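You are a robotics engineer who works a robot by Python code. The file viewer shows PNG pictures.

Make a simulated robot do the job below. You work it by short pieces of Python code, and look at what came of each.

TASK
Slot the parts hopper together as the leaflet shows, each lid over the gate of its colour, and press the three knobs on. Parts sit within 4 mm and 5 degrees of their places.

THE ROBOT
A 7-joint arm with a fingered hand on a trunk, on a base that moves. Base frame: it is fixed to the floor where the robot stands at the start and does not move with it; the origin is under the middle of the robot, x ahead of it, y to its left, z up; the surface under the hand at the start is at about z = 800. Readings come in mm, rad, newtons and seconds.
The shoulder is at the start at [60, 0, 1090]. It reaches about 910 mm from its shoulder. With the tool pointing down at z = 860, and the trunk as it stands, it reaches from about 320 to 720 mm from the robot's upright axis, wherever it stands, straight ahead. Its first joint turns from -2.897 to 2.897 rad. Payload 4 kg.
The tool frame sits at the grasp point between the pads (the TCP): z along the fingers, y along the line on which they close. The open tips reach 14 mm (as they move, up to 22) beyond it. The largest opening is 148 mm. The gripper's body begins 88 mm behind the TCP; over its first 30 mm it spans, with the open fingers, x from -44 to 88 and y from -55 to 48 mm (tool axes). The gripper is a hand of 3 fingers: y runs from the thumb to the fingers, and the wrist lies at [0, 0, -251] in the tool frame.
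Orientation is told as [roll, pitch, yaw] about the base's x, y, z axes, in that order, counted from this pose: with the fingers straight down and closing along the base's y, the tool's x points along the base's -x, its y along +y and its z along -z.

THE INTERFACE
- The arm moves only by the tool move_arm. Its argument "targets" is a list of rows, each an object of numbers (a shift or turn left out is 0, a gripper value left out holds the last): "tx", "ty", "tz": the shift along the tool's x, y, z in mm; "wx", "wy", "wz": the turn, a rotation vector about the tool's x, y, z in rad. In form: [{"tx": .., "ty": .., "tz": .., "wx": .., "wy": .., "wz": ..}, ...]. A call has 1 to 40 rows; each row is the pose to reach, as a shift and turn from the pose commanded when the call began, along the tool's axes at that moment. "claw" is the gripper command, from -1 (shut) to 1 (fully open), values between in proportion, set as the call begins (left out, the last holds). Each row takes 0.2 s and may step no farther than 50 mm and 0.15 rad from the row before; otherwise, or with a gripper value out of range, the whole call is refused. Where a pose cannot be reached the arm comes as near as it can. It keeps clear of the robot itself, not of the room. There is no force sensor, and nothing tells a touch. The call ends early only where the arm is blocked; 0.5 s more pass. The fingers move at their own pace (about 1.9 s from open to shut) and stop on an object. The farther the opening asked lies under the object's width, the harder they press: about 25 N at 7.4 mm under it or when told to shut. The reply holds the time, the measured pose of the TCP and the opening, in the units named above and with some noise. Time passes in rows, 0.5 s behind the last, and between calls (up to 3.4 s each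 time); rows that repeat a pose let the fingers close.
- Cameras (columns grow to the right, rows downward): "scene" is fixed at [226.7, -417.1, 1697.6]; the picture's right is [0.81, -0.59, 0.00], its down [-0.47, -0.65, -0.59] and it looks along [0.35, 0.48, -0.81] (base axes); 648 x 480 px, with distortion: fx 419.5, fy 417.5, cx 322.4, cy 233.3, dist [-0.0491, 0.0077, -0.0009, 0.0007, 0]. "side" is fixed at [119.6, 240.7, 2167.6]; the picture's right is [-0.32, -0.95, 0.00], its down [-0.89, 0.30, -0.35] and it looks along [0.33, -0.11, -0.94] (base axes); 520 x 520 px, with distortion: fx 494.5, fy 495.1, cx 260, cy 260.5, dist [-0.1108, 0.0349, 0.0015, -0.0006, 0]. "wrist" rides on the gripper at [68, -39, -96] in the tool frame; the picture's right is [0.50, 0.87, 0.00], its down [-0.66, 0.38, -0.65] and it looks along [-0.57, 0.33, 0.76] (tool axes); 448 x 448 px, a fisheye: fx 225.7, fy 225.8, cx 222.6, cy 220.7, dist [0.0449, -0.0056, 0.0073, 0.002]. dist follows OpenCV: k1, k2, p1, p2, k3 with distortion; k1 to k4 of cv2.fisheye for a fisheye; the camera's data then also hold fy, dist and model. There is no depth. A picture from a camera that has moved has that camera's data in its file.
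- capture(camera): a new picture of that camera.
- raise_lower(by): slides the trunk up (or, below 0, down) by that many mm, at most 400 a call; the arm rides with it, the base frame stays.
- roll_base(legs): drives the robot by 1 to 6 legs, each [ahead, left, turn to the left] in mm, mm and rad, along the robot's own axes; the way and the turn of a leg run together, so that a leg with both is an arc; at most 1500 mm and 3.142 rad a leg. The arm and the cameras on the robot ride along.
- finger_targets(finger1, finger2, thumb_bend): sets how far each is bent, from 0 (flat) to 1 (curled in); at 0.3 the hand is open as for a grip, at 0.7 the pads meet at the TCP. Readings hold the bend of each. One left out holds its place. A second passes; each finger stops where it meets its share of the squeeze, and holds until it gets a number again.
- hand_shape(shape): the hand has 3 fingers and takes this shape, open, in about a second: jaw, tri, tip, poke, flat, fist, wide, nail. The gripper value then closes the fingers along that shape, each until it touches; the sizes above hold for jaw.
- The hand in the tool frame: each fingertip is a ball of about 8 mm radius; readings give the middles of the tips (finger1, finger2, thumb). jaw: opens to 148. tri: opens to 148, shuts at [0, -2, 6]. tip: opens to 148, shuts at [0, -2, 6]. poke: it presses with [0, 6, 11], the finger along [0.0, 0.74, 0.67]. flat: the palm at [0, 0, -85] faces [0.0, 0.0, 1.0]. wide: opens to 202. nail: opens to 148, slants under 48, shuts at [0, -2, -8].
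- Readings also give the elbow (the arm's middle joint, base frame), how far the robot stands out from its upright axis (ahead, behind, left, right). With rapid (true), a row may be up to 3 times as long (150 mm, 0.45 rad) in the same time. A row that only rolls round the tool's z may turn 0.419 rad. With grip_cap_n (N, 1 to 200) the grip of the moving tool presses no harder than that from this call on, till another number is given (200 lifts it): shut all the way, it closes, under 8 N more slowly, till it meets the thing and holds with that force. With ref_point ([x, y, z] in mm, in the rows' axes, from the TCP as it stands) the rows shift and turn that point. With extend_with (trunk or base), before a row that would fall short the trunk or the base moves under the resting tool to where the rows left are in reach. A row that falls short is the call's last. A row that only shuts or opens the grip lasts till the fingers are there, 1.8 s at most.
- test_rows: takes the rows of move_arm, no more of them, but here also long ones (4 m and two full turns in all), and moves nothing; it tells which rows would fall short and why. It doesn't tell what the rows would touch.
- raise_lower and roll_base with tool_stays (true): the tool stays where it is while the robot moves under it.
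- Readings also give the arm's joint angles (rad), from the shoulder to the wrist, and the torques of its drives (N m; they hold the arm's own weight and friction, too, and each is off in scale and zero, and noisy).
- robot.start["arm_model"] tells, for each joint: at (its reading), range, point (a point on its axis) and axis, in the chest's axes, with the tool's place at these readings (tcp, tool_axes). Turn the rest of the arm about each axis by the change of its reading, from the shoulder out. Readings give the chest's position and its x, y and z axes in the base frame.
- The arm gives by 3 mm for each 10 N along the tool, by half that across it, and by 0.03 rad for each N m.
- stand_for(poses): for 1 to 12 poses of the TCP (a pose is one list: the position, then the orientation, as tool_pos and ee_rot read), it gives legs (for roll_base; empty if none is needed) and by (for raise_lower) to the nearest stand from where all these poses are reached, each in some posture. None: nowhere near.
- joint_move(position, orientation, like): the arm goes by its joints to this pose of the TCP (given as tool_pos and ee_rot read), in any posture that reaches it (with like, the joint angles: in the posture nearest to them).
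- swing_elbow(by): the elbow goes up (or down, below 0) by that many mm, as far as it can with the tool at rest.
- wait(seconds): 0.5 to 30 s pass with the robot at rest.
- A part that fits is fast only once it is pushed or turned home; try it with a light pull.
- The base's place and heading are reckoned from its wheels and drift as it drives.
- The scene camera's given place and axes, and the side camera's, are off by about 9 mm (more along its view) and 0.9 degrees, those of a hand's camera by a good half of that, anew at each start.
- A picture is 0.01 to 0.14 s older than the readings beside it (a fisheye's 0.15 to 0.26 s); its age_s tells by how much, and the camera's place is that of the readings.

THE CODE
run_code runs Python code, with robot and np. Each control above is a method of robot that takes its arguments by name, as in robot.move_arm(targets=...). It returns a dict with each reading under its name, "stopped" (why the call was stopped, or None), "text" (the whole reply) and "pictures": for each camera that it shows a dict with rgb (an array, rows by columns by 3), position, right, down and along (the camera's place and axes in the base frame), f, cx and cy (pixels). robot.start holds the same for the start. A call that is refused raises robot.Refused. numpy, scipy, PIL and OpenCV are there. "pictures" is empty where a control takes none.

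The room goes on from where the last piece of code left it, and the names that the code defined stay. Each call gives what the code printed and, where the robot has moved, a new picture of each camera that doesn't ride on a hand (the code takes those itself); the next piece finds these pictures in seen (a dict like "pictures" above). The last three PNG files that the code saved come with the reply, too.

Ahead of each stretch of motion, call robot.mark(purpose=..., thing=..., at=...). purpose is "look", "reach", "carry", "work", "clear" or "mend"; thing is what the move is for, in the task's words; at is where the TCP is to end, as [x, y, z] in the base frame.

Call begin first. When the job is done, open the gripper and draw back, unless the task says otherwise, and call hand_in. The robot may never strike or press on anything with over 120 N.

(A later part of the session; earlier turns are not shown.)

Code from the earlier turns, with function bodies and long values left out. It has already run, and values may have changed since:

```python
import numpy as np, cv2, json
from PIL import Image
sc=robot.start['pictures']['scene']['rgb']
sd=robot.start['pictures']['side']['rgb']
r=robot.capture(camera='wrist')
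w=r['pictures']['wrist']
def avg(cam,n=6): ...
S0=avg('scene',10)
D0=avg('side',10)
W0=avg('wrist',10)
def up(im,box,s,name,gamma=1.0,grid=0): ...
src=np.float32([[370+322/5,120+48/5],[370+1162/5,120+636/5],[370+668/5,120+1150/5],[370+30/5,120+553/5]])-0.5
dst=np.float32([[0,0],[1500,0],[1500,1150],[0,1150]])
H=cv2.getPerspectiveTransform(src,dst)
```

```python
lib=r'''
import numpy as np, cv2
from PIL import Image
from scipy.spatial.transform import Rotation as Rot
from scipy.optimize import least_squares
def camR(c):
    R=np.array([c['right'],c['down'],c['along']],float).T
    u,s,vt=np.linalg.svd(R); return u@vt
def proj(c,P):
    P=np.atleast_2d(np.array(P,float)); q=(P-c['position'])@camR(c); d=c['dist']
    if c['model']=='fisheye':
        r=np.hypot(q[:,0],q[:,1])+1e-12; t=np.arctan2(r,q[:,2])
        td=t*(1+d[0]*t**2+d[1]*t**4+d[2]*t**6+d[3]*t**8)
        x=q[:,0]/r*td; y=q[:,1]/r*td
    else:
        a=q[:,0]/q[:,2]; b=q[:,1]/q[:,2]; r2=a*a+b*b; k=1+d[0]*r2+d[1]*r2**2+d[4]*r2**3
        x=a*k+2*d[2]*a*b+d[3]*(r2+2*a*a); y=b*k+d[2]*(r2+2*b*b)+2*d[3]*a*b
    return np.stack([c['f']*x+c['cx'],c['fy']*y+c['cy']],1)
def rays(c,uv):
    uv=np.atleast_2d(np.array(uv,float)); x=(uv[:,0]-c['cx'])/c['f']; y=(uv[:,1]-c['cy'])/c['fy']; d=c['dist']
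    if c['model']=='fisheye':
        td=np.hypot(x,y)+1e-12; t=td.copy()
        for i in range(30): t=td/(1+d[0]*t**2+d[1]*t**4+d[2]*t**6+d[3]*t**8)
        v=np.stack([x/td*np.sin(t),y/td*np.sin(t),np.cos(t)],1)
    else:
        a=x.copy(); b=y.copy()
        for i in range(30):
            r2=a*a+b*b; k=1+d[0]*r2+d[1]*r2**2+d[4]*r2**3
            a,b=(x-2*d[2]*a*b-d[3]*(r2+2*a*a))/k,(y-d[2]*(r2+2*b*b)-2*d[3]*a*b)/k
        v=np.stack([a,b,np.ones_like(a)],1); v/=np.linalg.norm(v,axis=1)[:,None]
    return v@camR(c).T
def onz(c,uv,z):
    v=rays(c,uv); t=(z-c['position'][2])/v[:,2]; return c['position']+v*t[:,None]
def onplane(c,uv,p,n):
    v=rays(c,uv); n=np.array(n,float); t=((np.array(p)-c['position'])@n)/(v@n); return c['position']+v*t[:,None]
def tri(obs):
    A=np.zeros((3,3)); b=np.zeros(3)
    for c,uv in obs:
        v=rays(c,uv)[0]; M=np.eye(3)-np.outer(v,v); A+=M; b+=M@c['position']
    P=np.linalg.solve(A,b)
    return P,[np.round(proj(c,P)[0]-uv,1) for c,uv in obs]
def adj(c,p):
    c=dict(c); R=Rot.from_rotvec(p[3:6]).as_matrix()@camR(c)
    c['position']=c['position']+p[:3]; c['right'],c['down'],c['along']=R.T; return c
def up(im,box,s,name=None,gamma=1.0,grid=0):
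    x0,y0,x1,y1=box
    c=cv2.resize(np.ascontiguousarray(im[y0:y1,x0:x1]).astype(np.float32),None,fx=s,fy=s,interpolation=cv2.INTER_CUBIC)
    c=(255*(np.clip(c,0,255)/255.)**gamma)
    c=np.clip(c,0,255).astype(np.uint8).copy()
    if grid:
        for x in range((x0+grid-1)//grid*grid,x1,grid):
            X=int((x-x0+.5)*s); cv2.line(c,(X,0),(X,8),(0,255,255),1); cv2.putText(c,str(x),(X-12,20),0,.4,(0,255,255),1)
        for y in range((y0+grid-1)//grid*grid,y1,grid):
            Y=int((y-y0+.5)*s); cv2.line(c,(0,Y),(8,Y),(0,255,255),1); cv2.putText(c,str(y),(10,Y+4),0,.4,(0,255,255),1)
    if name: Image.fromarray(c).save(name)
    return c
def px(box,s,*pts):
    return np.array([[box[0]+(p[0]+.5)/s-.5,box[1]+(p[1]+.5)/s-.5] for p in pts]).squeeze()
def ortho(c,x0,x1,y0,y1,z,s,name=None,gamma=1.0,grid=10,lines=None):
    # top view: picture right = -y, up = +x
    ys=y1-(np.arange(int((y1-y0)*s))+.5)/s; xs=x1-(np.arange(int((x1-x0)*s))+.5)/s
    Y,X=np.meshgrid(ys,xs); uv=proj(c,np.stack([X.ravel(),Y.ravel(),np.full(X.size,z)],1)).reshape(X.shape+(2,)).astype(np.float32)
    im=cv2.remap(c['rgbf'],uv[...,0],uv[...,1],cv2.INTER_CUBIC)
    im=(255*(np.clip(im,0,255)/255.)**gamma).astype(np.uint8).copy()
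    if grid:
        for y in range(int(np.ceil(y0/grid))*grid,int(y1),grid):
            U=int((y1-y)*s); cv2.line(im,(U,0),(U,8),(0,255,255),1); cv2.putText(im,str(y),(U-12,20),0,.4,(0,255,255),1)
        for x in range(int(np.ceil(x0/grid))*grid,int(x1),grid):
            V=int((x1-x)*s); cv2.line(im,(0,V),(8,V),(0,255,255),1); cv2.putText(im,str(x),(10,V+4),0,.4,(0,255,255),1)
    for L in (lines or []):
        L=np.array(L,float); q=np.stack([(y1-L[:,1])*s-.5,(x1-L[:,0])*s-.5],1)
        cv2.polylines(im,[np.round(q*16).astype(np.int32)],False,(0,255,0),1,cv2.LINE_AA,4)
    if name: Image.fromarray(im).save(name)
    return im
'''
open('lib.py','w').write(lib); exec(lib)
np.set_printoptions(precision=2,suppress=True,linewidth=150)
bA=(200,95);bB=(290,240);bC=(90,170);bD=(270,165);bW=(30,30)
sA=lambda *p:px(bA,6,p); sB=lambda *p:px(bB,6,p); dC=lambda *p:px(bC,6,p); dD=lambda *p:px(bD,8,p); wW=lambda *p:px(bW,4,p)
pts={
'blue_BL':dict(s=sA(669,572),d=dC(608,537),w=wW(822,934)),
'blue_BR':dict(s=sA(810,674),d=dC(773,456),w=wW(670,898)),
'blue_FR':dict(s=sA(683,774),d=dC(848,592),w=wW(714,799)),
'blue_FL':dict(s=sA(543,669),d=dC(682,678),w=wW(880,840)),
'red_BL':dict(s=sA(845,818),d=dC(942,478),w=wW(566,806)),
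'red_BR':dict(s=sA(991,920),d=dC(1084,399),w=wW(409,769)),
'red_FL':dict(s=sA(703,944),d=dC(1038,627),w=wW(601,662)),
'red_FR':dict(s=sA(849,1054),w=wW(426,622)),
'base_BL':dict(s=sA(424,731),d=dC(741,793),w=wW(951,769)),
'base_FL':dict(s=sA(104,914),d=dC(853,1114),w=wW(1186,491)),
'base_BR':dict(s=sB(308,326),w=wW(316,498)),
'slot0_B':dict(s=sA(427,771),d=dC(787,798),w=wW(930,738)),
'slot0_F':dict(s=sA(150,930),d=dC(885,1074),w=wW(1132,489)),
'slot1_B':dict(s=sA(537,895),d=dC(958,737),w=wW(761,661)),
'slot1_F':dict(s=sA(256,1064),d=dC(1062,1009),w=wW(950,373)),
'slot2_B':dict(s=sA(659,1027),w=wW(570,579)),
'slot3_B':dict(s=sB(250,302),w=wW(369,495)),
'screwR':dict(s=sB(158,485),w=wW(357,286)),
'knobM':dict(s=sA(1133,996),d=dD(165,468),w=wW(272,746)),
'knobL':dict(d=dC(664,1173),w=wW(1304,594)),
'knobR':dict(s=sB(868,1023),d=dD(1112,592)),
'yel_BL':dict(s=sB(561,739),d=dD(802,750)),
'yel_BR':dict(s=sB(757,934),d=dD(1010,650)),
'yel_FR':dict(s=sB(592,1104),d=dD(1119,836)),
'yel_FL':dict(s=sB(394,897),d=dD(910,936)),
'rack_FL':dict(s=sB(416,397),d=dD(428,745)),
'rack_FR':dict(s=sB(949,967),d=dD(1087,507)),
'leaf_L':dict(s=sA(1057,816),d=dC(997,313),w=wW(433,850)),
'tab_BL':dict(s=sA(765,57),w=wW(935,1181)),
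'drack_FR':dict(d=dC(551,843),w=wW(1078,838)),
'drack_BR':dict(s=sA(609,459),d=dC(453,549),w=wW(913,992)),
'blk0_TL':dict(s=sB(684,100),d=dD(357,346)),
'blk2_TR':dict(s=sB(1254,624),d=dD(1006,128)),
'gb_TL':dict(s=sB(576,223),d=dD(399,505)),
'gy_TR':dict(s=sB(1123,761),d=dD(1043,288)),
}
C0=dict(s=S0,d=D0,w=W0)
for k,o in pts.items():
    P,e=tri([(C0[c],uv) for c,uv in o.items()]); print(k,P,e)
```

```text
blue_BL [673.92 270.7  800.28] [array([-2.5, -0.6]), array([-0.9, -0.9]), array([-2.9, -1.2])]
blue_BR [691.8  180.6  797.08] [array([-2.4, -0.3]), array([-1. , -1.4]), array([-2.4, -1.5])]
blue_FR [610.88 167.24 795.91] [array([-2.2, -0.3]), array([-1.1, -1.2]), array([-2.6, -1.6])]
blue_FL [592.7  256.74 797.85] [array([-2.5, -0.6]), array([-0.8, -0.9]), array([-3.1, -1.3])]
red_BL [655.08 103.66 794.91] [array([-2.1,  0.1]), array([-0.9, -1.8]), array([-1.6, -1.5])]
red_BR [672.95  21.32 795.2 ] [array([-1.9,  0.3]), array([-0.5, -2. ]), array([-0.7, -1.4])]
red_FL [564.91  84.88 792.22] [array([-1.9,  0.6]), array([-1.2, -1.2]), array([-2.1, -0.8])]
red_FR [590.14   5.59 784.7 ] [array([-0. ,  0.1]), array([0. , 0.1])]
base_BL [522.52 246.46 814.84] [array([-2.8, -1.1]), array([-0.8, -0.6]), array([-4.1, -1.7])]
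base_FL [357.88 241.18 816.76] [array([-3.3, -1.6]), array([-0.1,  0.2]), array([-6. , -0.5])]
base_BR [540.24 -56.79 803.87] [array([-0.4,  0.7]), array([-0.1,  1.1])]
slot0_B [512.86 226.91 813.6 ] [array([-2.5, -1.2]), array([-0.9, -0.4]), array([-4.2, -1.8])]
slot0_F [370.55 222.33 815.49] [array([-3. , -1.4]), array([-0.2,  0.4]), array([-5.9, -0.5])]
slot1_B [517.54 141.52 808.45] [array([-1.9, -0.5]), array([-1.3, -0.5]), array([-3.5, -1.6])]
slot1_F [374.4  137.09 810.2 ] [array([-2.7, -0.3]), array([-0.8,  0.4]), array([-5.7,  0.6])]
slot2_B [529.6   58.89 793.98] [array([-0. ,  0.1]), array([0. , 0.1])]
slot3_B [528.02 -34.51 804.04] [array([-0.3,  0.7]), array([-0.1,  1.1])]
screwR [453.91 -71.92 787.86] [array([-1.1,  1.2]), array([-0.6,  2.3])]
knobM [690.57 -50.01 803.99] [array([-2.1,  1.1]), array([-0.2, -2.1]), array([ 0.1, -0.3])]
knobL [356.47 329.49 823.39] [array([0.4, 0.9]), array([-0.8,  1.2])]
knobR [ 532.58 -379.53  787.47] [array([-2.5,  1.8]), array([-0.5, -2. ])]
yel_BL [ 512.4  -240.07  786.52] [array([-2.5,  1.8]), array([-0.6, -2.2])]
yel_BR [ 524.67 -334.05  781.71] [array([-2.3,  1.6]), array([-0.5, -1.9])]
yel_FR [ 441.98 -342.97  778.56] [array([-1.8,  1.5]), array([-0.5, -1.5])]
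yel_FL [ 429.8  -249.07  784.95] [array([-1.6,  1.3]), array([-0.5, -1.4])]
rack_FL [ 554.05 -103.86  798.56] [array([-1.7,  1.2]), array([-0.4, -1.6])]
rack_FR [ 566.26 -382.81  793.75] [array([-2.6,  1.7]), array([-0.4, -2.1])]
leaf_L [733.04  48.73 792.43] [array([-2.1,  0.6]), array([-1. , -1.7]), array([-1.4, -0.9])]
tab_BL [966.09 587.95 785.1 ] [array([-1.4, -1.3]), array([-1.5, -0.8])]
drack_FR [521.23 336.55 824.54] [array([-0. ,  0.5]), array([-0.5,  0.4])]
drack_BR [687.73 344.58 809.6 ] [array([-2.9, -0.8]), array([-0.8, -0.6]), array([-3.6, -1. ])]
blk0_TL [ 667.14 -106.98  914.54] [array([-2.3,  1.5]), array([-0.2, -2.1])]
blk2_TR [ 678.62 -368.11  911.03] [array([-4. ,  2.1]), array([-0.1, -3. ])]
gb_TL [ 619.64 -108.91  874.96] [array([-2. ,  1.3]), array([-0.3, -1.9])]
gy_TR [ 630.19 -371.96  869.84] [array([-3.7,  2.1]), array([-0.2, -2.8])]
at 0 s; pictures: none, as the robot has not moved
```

```python
T0=np.array(robot.start['tool_pos']); 
def eeR(e): return Rot.from_euler('xyz',e).as_matrix()@np.diag([-1.,1,-1])
R0=eeR(robot.start['ee_rot'])
tips=[T0+R0@np.array(t) for t in robot.start['fingertips']]
print(tips)
for c in 'sdw': print(c,proj(C0[c],tips))
names=list(pts)
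groups={'lid':[k for k in names if k[:4] in('blue','red_','yel_')],'base':[k for k in names if k[:4] in('base','slot')],'knob':['knobM','knobL','knobR'],'rack':['rack_FL','rack_FR'],'blk':['blk0_TL','blk2_TR'],'g':['gb_TL','gy_TR'],'dr':['drack_FR','drack_BR']}
X0=np.array([tri([(C0[c],uv) for c,uv in pts[k].items()])[0] for k in names])
def res(p):
    cs={c:adj(C0[c],p[6*i:6*i+6]) for i,c in enumerate('sdw')}
    X=p[18:].reshape(-1,3); r=[]
    for k,x in zip(names,X):
        for c,uv in pts[k].items(): r+=list((proj(cs[c],x)[0]-uv)/0.4)
    for g,ks in groups.items():
        z=np.array([X[names.index(k),2] for k in ks]); r+=list((z-z.mean())/0.2)
    for i,(a,b) in enumerate([(6,.01),(6,.01),(3,.006)]):
        r+=list(p[6*i:6*i+3]/a)+list(p[6*i+3:6*i+6]/b)
    return np.array(r)
sol=least_squares(res,np.r_[np.zeros(18),X0.ravel()],loss='soft_l1',x_scale='jac')
print(sol.cost, sol.x[:18].reshape(3,6)*[1,1,1,57.3,57.3,57.3])
C1={c:adj(C0[c],sol.x[6*i:6*i+6]) for i,c in enumerate('sdw')}
for k,x in zip(names,sol.x[18:].reshape(-1,3)): print(k,x,[np.round(proj(C1[c],x)[0]-uv,1) for c,uv in pts[k].items()])
for c in 'sdw': print(c,proj(C1[c],tips))
```

```text
[array([ 316.22,  120.2 , 1034.98]), array([ 458.42,  120.7 , 1035.01]), array([ 387.72,   -2.8 , 1034.4 ])]
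s [[199.72 233.38]
 [261.52 201.22]
 [263.02 258.21]]
d [[281.92 339.91]
 [261.83 284.37]
 [320.35 295.27]]
w [[358.37 144.43]
 [223.16 285.3 ]
 [ 87.54 144.74]]
19.325431962888086 [[ 0.75  4.01 -7.56  1.02  0.61 -0.17]
 [-2.93  0.66  4.1  -0.04 -0.03  0.09]
 [ 0.48 -1.06  0.33  0.16 -0.38  0.  ]]
blue_BL [662.97 269.53 817.2 ] [array([-0. ,  0.1]), array([-0., -0.]), array([0. , 0.1])]
blue_BR [677.97 180.09 817.19] [array([-0.2, -0.1]), array([ 0.1, -0.1]), array([-0.1,  0. ])]
blue_FR [598.51 166.6  817.21] [array([ 0., -0.]), array([ 0. , -0.2]), array([ 0.1, -0.1])]
blue_FL [582.25 254.64 817.19] [array([0. , 0.1]), array([ 0.3, -0.2]), array([0.3, 0.2])]
red_BL [640.6  104.51 817.2 ] [array([-0.1, -0. ]), array([ 0.1, -0.3]), array([ 0.1, -0. ])]
red_BR [657.61  24.73 817.21] [array([ 0.1, -0.2]), array([ 0.2, -0.1]), array([ 0.2, -0.3])]
red_FL [551.48  85.82 817.2 ] [array([-0. ,  0.5]), array([-0.1,  0.1]), array([-0. ,  0.2])]
red_FR [568.96   8.16 817.19] [array([-0. , -0.3]), array([-0.1, -0.1])]
base_BL [514.39 245.17 832.55] [array([-0.1, -0.1]), array([-0.1, -0.2]), array([-0. , -0.2])]
base_FL [353.77 240.84 832.54] [array([-0. ,  0.1]), array([0.1, 0.1]), array([-0. ,  0.1])]
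base_BR [523.05 -49.85 832.52] [array([-0.3, -0.3]), array([-0.3, -0. ])]
slot0_B [504.41 225.6  832.55] [array([ 0.1, -0.4]), array([-0. ,  0.1]), array([-0. , -0.2])]
slot0_F [365.88 221.76 832.55] [array([0.1, 0. ]), array([0.1, 0.3]), array([-0. ,  0.1])]
slot1_B [506.48 140.8  832.55] [array([ 0.2, -0.3]), array([-0. ,  0.2]), array([-0.1, -0.2])]
slot1_F [368.51 136.84 832.56] [array([0. , 0.4]), array([-0.2,  0.3]), array([-0.1,  0.1])]
slot2_B [509.34  56.52 832.54] [array([-0. , -0.3]), array([-0.1, -0.1])]
slot3_B [511.73 -29.   832.55] [array([ 0.1, -0.1]), array([ 0. , -0.1])]
screwR [442.59 -63.76 815.17] [array([ 0.1, -0.1]), array([ 0. , -0.1])]
knobM [675.1  -44.58 823.99] [array([0.1, 0.6]), array([0.2, 0.1]), array([0.4, 0.4])]
knobL [356.8  329.76 823.97] [array([0.2, 0.1]), array([0. , 0.2])]
knobR [ 515.08 -363.43  823.98] [array([ 0., -0.]), array([0.1, 0.1])]
yel_BL [ 498.41 -229.23  817.21] [array([-0.2,  0.3]), array([-0.3, -0.5])]
yel_BR [ 507.97 -319.74  817.2 ] [array([ 0. , -0.1]), array([0.1, 0.1])]
yel_FR [ 427.5  -327.88  817.2 ] [array([ 0.1, -0.1]), array([0.1, 0.1])]
yel_FL [ 417.47 -237.59  817.21] [array([0.1, 0.1]), array([-0.3,  0.2])]
rack_FL [539.41 -96.92 826.96] [array([ 0. , -0.1]), array([0.1, 0. ])]
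rack_FR [ 548.37 -366.97  826.97] [array([0.1, 0. ]), array([-0.1,  0.3])]
leaf_L [717.12  51.69 812.64] [array([0. , 0.3]), array([-0.3,  0.3]), array([-0.1,  0.2])]
tab_BL [943.49 573.98 807.3 ] [array([0.1, 0.1]), array([0.1, 0.1])]
drack_FR [522.21 336.97 825.75] [array([-0.2, -0.4]), array([ 0.1, -0.4])]
drack_BR [677.37 342.75 825.71] [array([-0.5, -0. ]), array([-0. ,  0.1]), array([-0.6,  0.3])]
blk0_TL [ 653.21 -100.74  932.67] [array([-0.,  0.]), array([-0., -0.])]
blk2_TR [ 661.55 -355.69  932.67] [array([-0.1,  0.1]), array([ 0. , -0.3])]
gb_TL [ 605.48 -102.34  896.39] [array([ 0., -0.]), array([-0. ,  0.1])]
gy_TR [ 612.8  -358.36  896.39] [array([-0.2,  0.1]), array([-0. , -0.4])]
s [[205.47 237.61]
 [267.17 204.43]
 [269.43 261.79]]
d [[281.62 339.36]
 [261.7  284.04]
 [319.97 294.99]]
w [[360.12 143.21]
 [224.65 283.41]
 [ 89.71 142.91]]
at 0 s; pictures: none, as the robot has not moved
```

```python
S,D,W=C1['s'],C1['d'],C1['w']
a=up(S['rgbf'],(310,318,364,380),12,grid=10); b=up(D['rgbf'],(332,260,378,306),14,grid=10); c=up(W['rgbf'],(20,42,100,112),9,grid=10)
def hcat(ims,name):
    h=max(i.shape[0] for i in ims)
    Image.fromarray(np.hstack([np.pad(i,((0,h-i.shape[0]),(0,0),(0,0))) for i in ims])).save(name)
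hcat([a,b,c],'a.png')
a=up(S['rgbf'],(364,160,404,204),16,grid=10); b=up(D['rgbf'],(190,172,230,216),16,grid=10); c=up(W['rgbf'],(140,268,184,312),16,grid=10)
hcat([a,b,c],'b.png')
a=up(S['rgbf'],(315,130,355,174),16,grid=10); b=up(D['rgbf'],(135,200,175,244),16,grid=10)
hcat([a,b],'c.png')
```

```text
at 0 s; pictures: b.png, c.png
```

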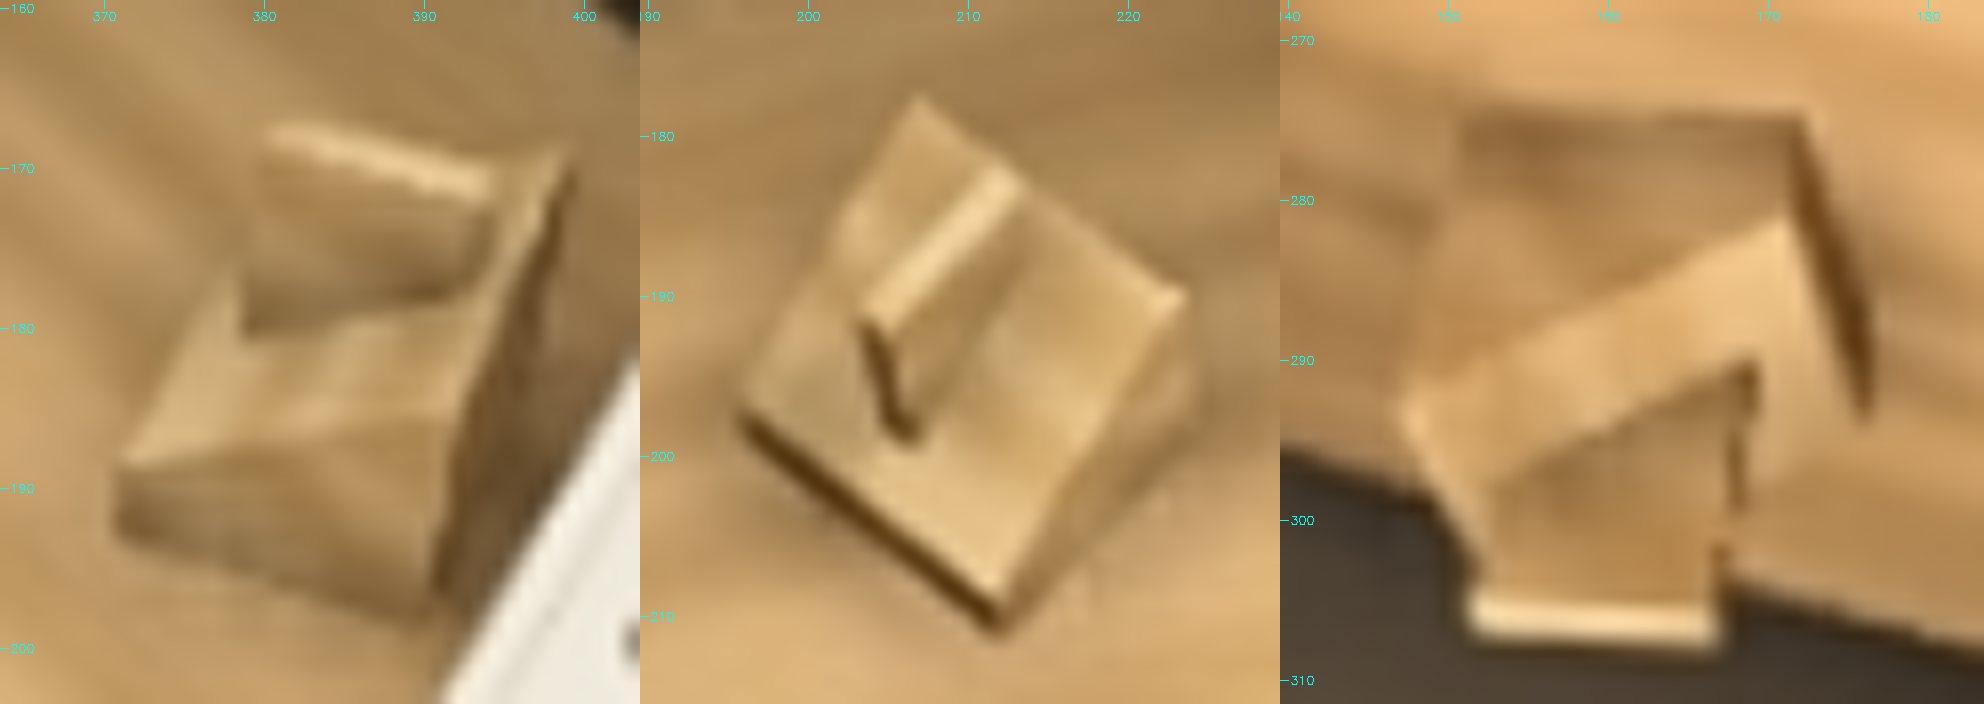

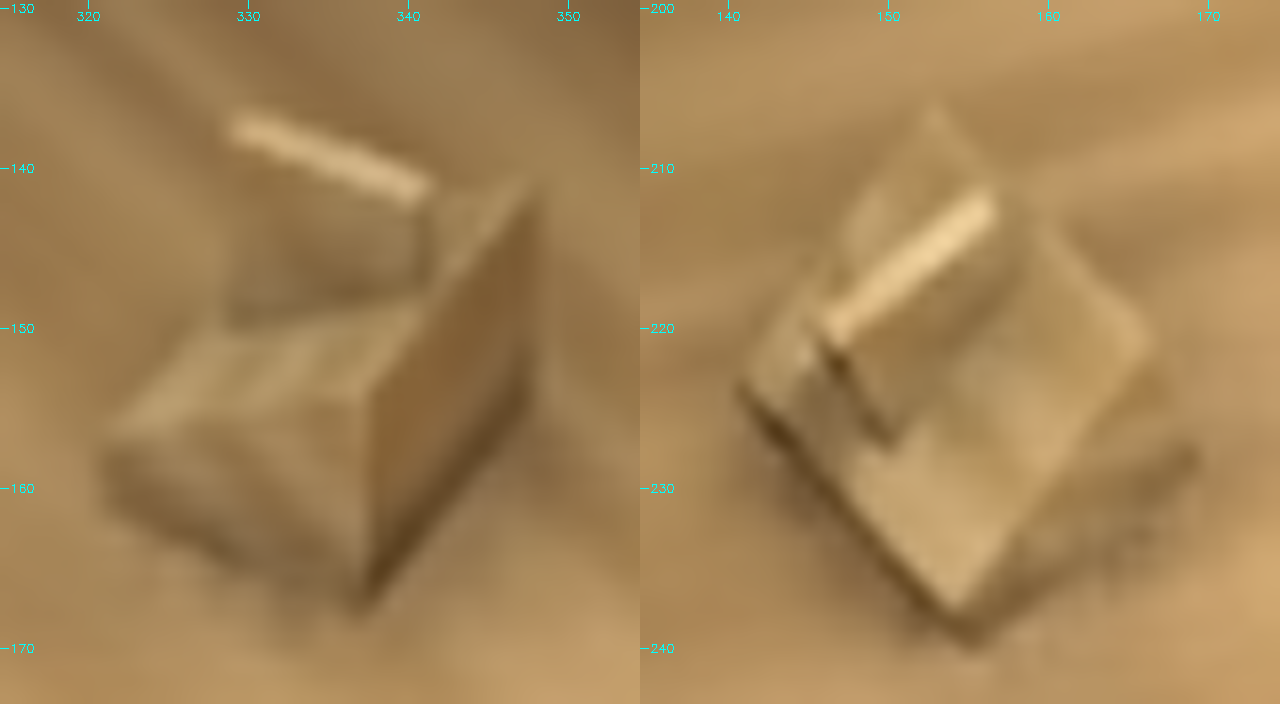

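View /workdir/runs/start0/a.png

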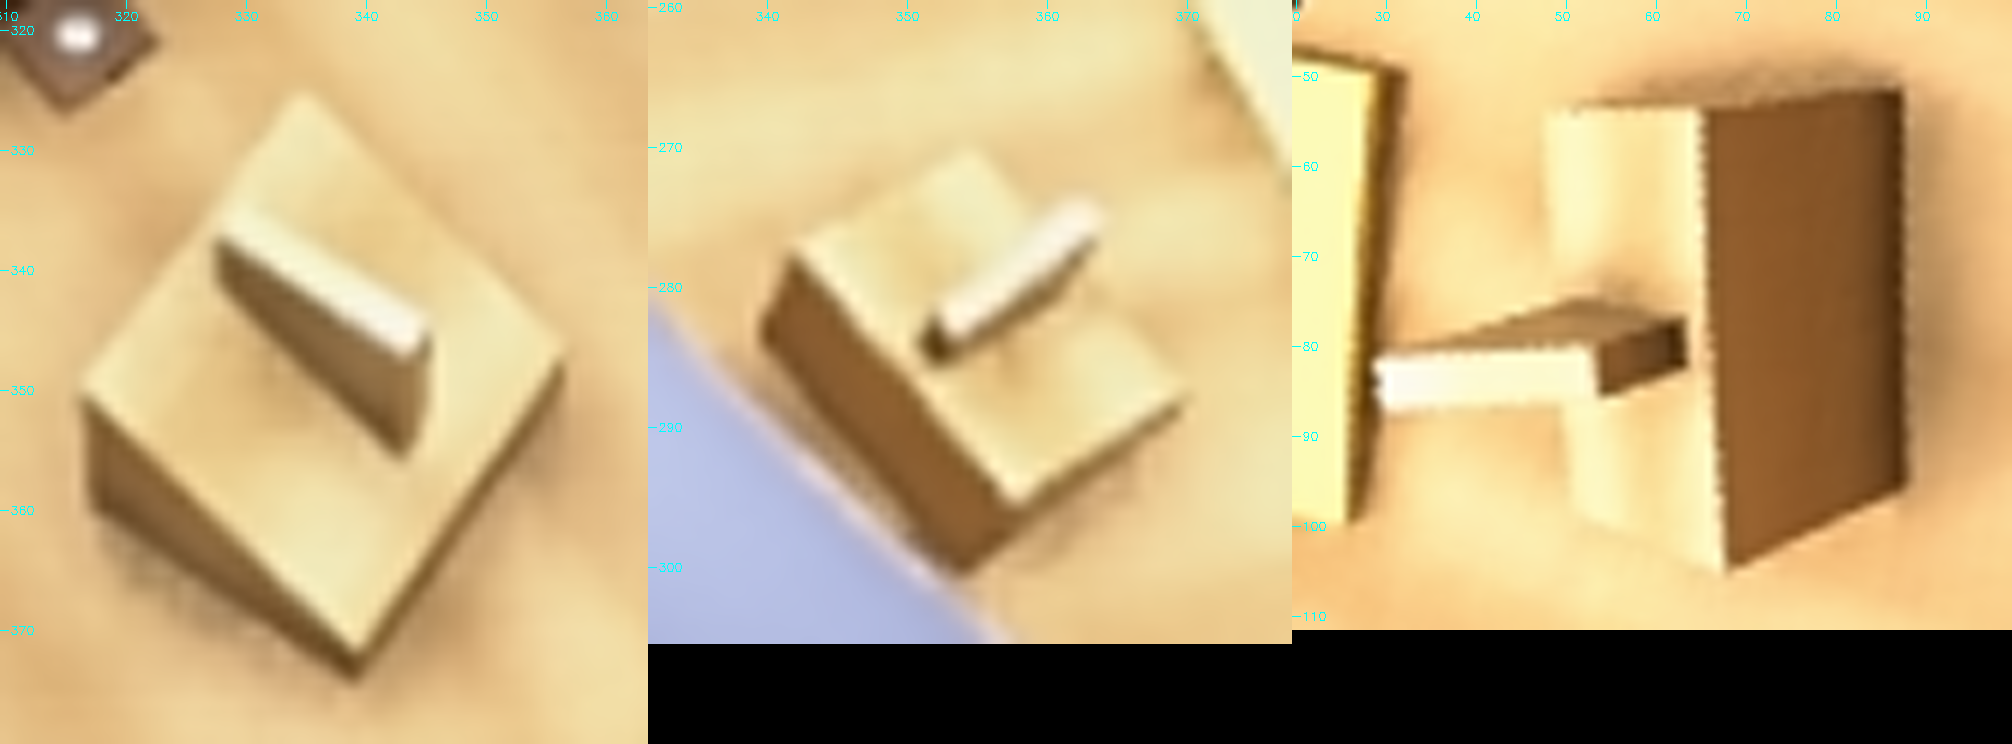

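```python
s_=lambda *p:px((310,318),12,p); d_=lambda x,y:px((332,260),14,(x-648,y)); w_=lambda x,y:px((20,42),9,(x-1292,y))
def T(n,*o):
    P,e=tri(o); print(n,P,e); return P
T('A hi near',(S,s_(80,396)),(D,d_(1017,507)),(W,w_(1702,108)))
T('A hi far',(S,s_(303,88)),(D,d_(793,250)),(W,w_(1728,574)))
T('A bot near',(S,s_(90,512)),(D,d_(962,580)),(W,w_(1903,90)))
T('A bot far',(D,d_(758,333)),(W,w_(1910,488)))
T('A lo near',(S,s_(357,655)),(D,d_(1190,398)),(W,w_(1546,111)))
T('A lo far',(S,s_(565,357)),(D,d_(972,145)),(W,w_(1574,515)))
T('A fin hi',(S,s_(228,220)),(D,d_(944,324)),(W,w_(1597,374)))
T('A fin lo',(S,s_(418,341)),(D,d_(1094,211)),(W,w_(1377,385)))
T('A fin hi n',(S,s_(215,238)),(D,d_(957,340)),(W,w_(1594,347)))
T('A fin lo n',(S,s_(405,358)),(D,d_(1106,226)),(W,w_(1375,358)))
s_=lambda *p:px((364,160),16,p); d_=lambda x,y:px((190,172),16,(x-640,y)); w_=lambda x,y:px((140,268),16,(x-1280,y))
T('B hi near',(S,s_(450,402)),(D,d_(1190,296)),(W,w_(1398,407)))
T('B hi far',(S,s_(575,142)),(D,d_(920,92)))
T('B lo near',(S,s_(115,467)),(D,d_(1002,603)),(W,w_(1785,215)))
T('B lo far',(D,d_(740,405)),(W,w_(1858,428)))
T('B fin hi',(S,s_(490,187)),(D,d_(1012,176)),(W,w_(1472,612)))
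T('B fin lo',(S,s_(268,130)),(D,d_(874,322)),(W,w_(1720,622)))
s_=lambda *p:px((315,130),16,p); d_=lambda x,y:px((135,200),16,(x-640,y))
T('C hi near',(S,s_(368,395)),(D,d_(1157,338)))
T('C hi far',(S,s_(540,172)),(D,d_(933,98)))
T('C lo near',(S,s_(100,445)),(D,d_(957,612)))
T('C fin hi',(S,s_(428,190)),(D,d_(990,200)))
T('C fin lo',(S,s_(228,124)),(D,d_(828,335)))
hcat([ortho(W,340,540,-80,270,832.5,4,grid=20)],'a1.png')
hcat([ortho(S,340,540,-80,270,832.5,4,grid=20)],'a2.png')
hcat([up(S['rgbf'],(235,105,305,200),9,grid=10),up(W['rgbf'],(250,228,350,338),8,grid=10)],'a3.png')
```

```text
A hi near [ 392.05 -138.38  864.56] [array([ 0.1, -0.2]), array([0.1, 0. ]), array([ 0.2, -0.1])]
A hi far [ 455.86 -115.99  865.63] [array([-0.1,  0. ]), array([ 0.1, -0.1]), array([0.2, 0.1])]
A bot near [ 392.65 -138.32  808.45] [array([ 0.3, -0.4]), array([0.3, 0.1]), array([ 0.4, -0.1])]
A bot far [ 456.54 -117.75  807.32] [array([-0., -0.]), array([-0. , -0.1])]
A lo near [ 410.36 -192.16  827.13] [array([-0.1, -0.1]), array([ 0.1, -0.2]), array([ 0.3, -0.1])]
A lo far [ 474.4  -170.9   827.02] [array([ 0.3, -0.6]), array([0.4, 0.1]), array([ 0.5, -0.4])]
A fin hi [ 426.95 -133.87  882.61] [array([ 0.1, -0.2]), array([0.2, 0.2]), array([0.2, 0.2])]
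A fin lo [ 438.91 -170.62  884.62] [array([ 0. , -0.2]), array([0.2, 0. ]), array([0.3, 0.1])]
A fin hi n [ 423.24 -135.13  882.64] [array([ 0.1, -0.2]), array([0.2, 0.1]), array([0.3, 0.1])]
A fin lo n [ 435.28 -171.69  884.56] [array([-0. , -0.1]), array([0.2, 0. ]), array([0.3, 0.1])]
B hi near [821.68 115.5  867.95] [array([0.2, 0.1]), array([-0. ,  0.2]), array([0. , 0.2])]
B hi far [881.26 150.52 866.46] [array([ 0., -0.]), array([0., 0.])]
B lo near [792.17 163.73 829.85] [array([0., 0.]), array([ 0.2, -0.2]), array([ 0.3, -0. ])]
B lo far [849.84 198.43 828.66] [array([ 0.3, -0.4]), array([ 0.5, -0.1])]
B fin hi [849.06 139.43 883.47] [array([ 0., -0.]), array([ 0.3, -0.2]), array([ 0.5, -0. ])]
B fin lo [828.32 173.01 882.92] [array([-0.1, -0. ]), array([ 0.1, -0.1]), array([ 0.1, -0.1])]
C hi near [782.01 302.81 863.1 ] [array([ 0.2, -0.1]), array([0. , 0.2])]
C hi far [842.07 329.73 865.39] [array([ 0.1, -0.1]), array([0. , 0.1])]
C lo near [758.78 354.23 826.01] [array([ 0.2, -0.1]), array([0. , 0.2])]
C fin hi [810.45 323.73 881.16] [array([-0.1,  0.1]), array([-0. , -0.1])]
C fin lo [791.83 358.26 883.37] [array([ 0.1, -0.1]), array([0. , 0.1])]
at 0 s; pictures: a1.png, a2.png, a3.png
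```

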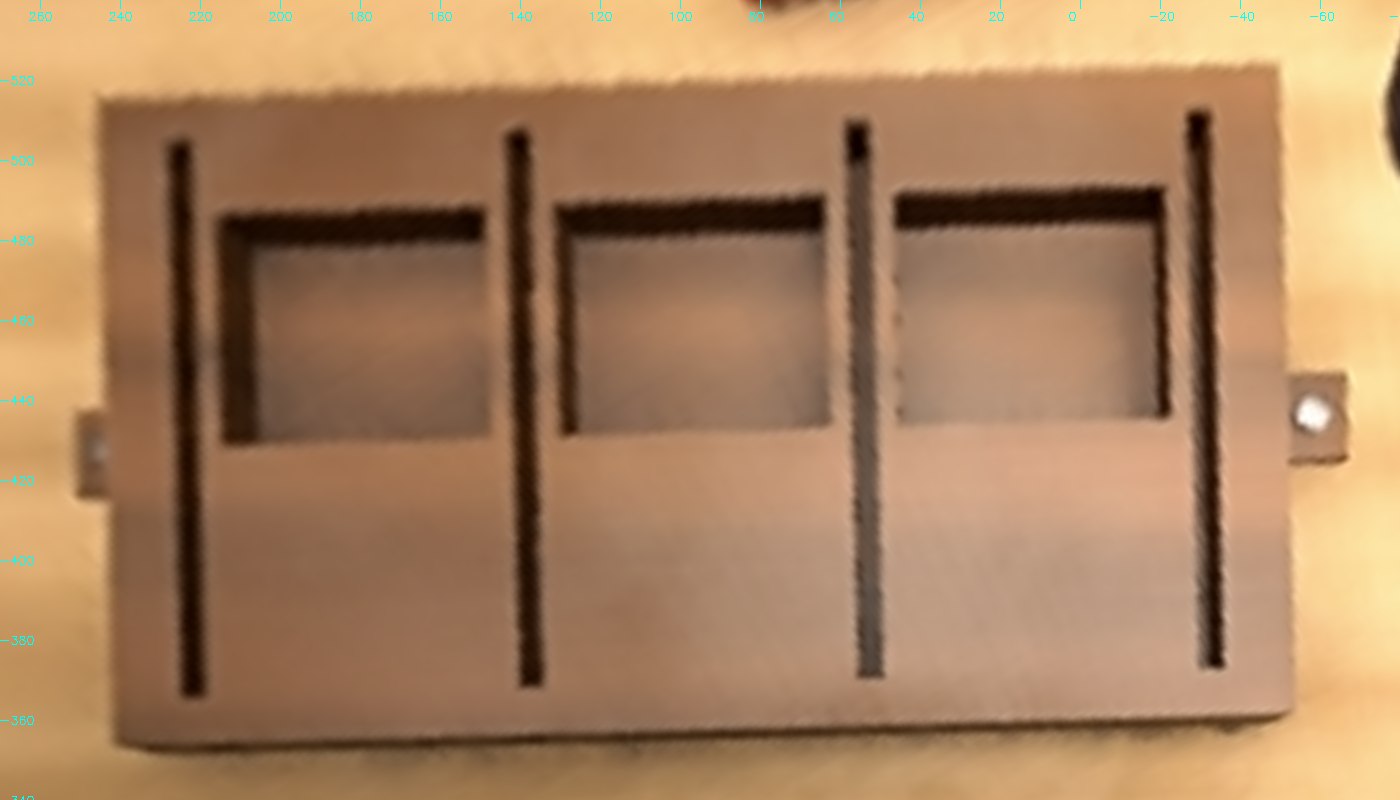

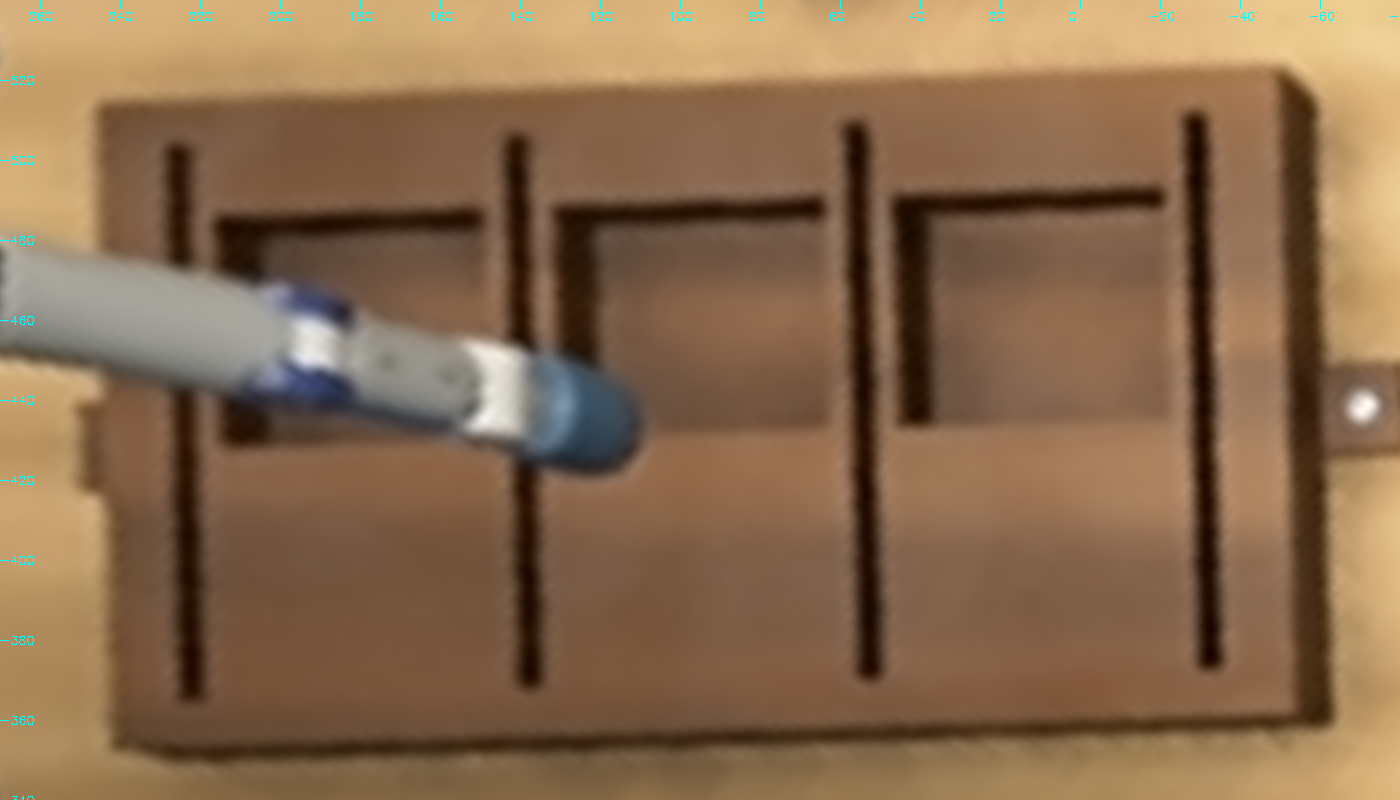

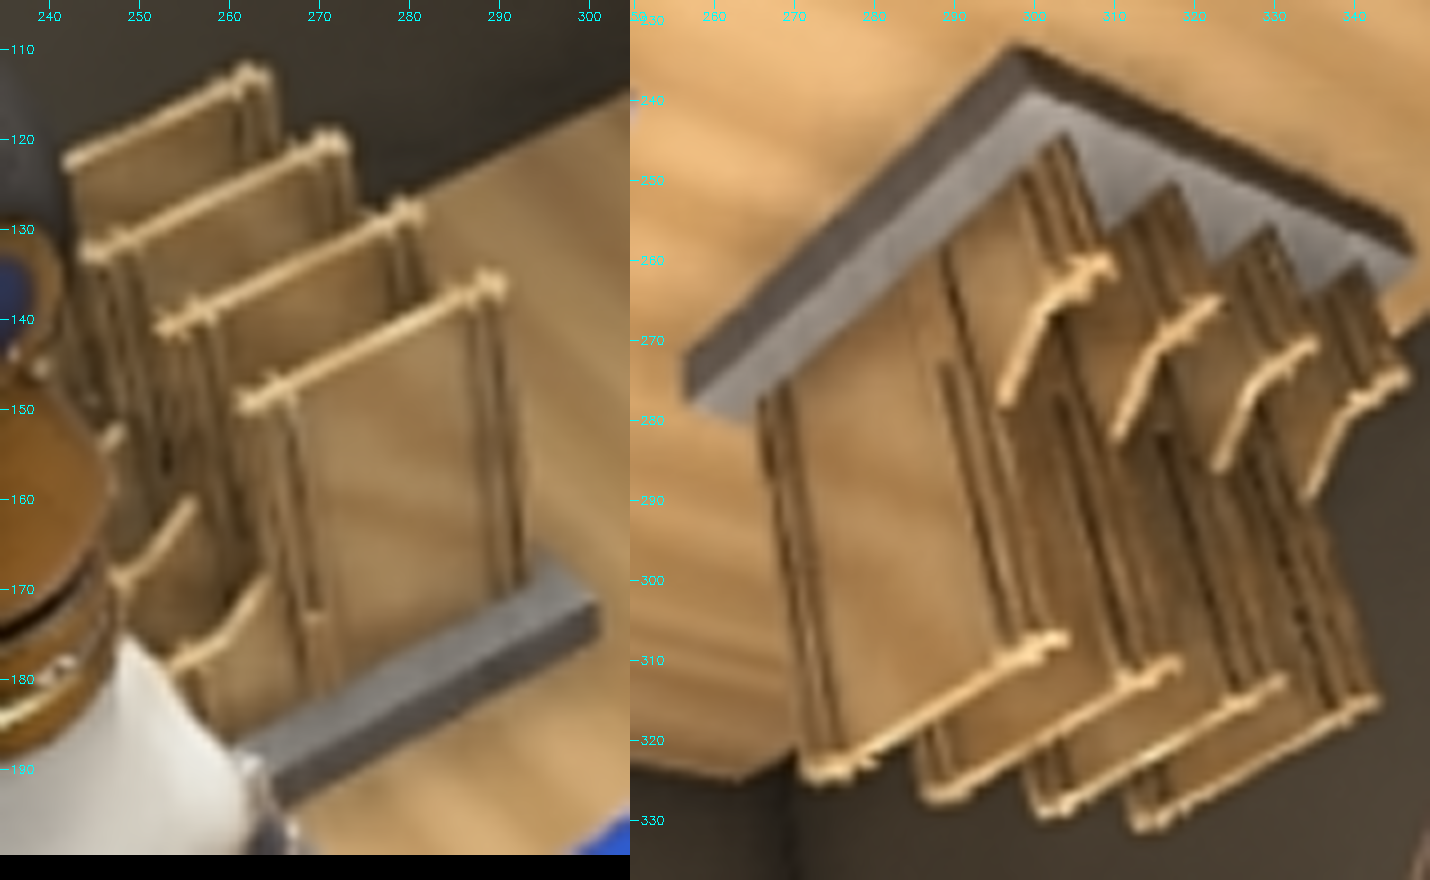

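```python
def yawR(yaw): return eeR([0,0,yaw])
print('table edge',onz(D,[(126,413),(260,367),(380,321),(445,294)],808), onz(S,[(152,190),(250,315),(345,440)],808))
print('table left',onz(D,[(126,413),(74,211)],808))
for nm,p in dict(A=[433,-153,872,0,0,np.radians(-72)],B=[839,156,872,0,0,np.radians(121-180)],B2=[839,156,872,0,0,np.radians(121)],C=[801,341,872,0,0,np.radians(116-180)],p0=[458,181,880,0,0,0],p0b=[458,181,880,0,0,np.pi],lip=[375,96,860,0,0,np.pi/2],blk=[657,-310,920,0,0,np.pi/2],div=[630,490,950,0,0,0],divh=[630,490,1000,0,0,0]).items():
    print(nm,robot.stand_for(poses=[p])['text'])
print(robot.stand_for(poses=[[839,156,872,0,0,np.radians(121-180)],[801,341,872,0,0,np.radians(116-180)],[463,12,880,0,0,0],[461,96,880,0,0,0]])['text'])
up(S['rgbf'],(0,80,330,480),3,'a1.png',grid=20); up(D['rgbf'],(220,240,480,520),4,'a2.png',grid=20)
```

```text
table edge [[ 299.86  557.74  808.  ]
 [ 302.97  177.54  808.  ]
 [ 314.71 -185.87  808.  ]
 [ 325.6  -399.89  808.  ]] [[ 298.1   556.62  808.  ]
 [ 329.33   40.36  808.  ]
 [ 342.37 -300.37  808.  ]]
table left [[299.86 557.74 808.  ]
 [937.99 572.76 808.  ]]
A legs: []
by: 0.0
B legs: [[300.0, 75.0, 0.0]]
by: 0.0
B2 legs: [[300.0, 75.0, 0.0]]
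by: 0.0
C legs: [[300.0, 75.0, 0.0]]
by: 0.0
p0 legs: []
by: 0.0
p0b legs: []
by: 0.0
lip legs: []
by: 0.0
blk legs: [[150.0, -75.0, 0.0]]
by: 0.0
div legs: [[225.0, 150.0, 0.0]]
by: 0.0
divh legs: [[150.0, 225.0, 0.0]]
by: 0.0
legs: [[300.0, 225.0, 0.0]]
by: -200.0
at 0 s; pictures: scene, side, a1.png, a2.png
```

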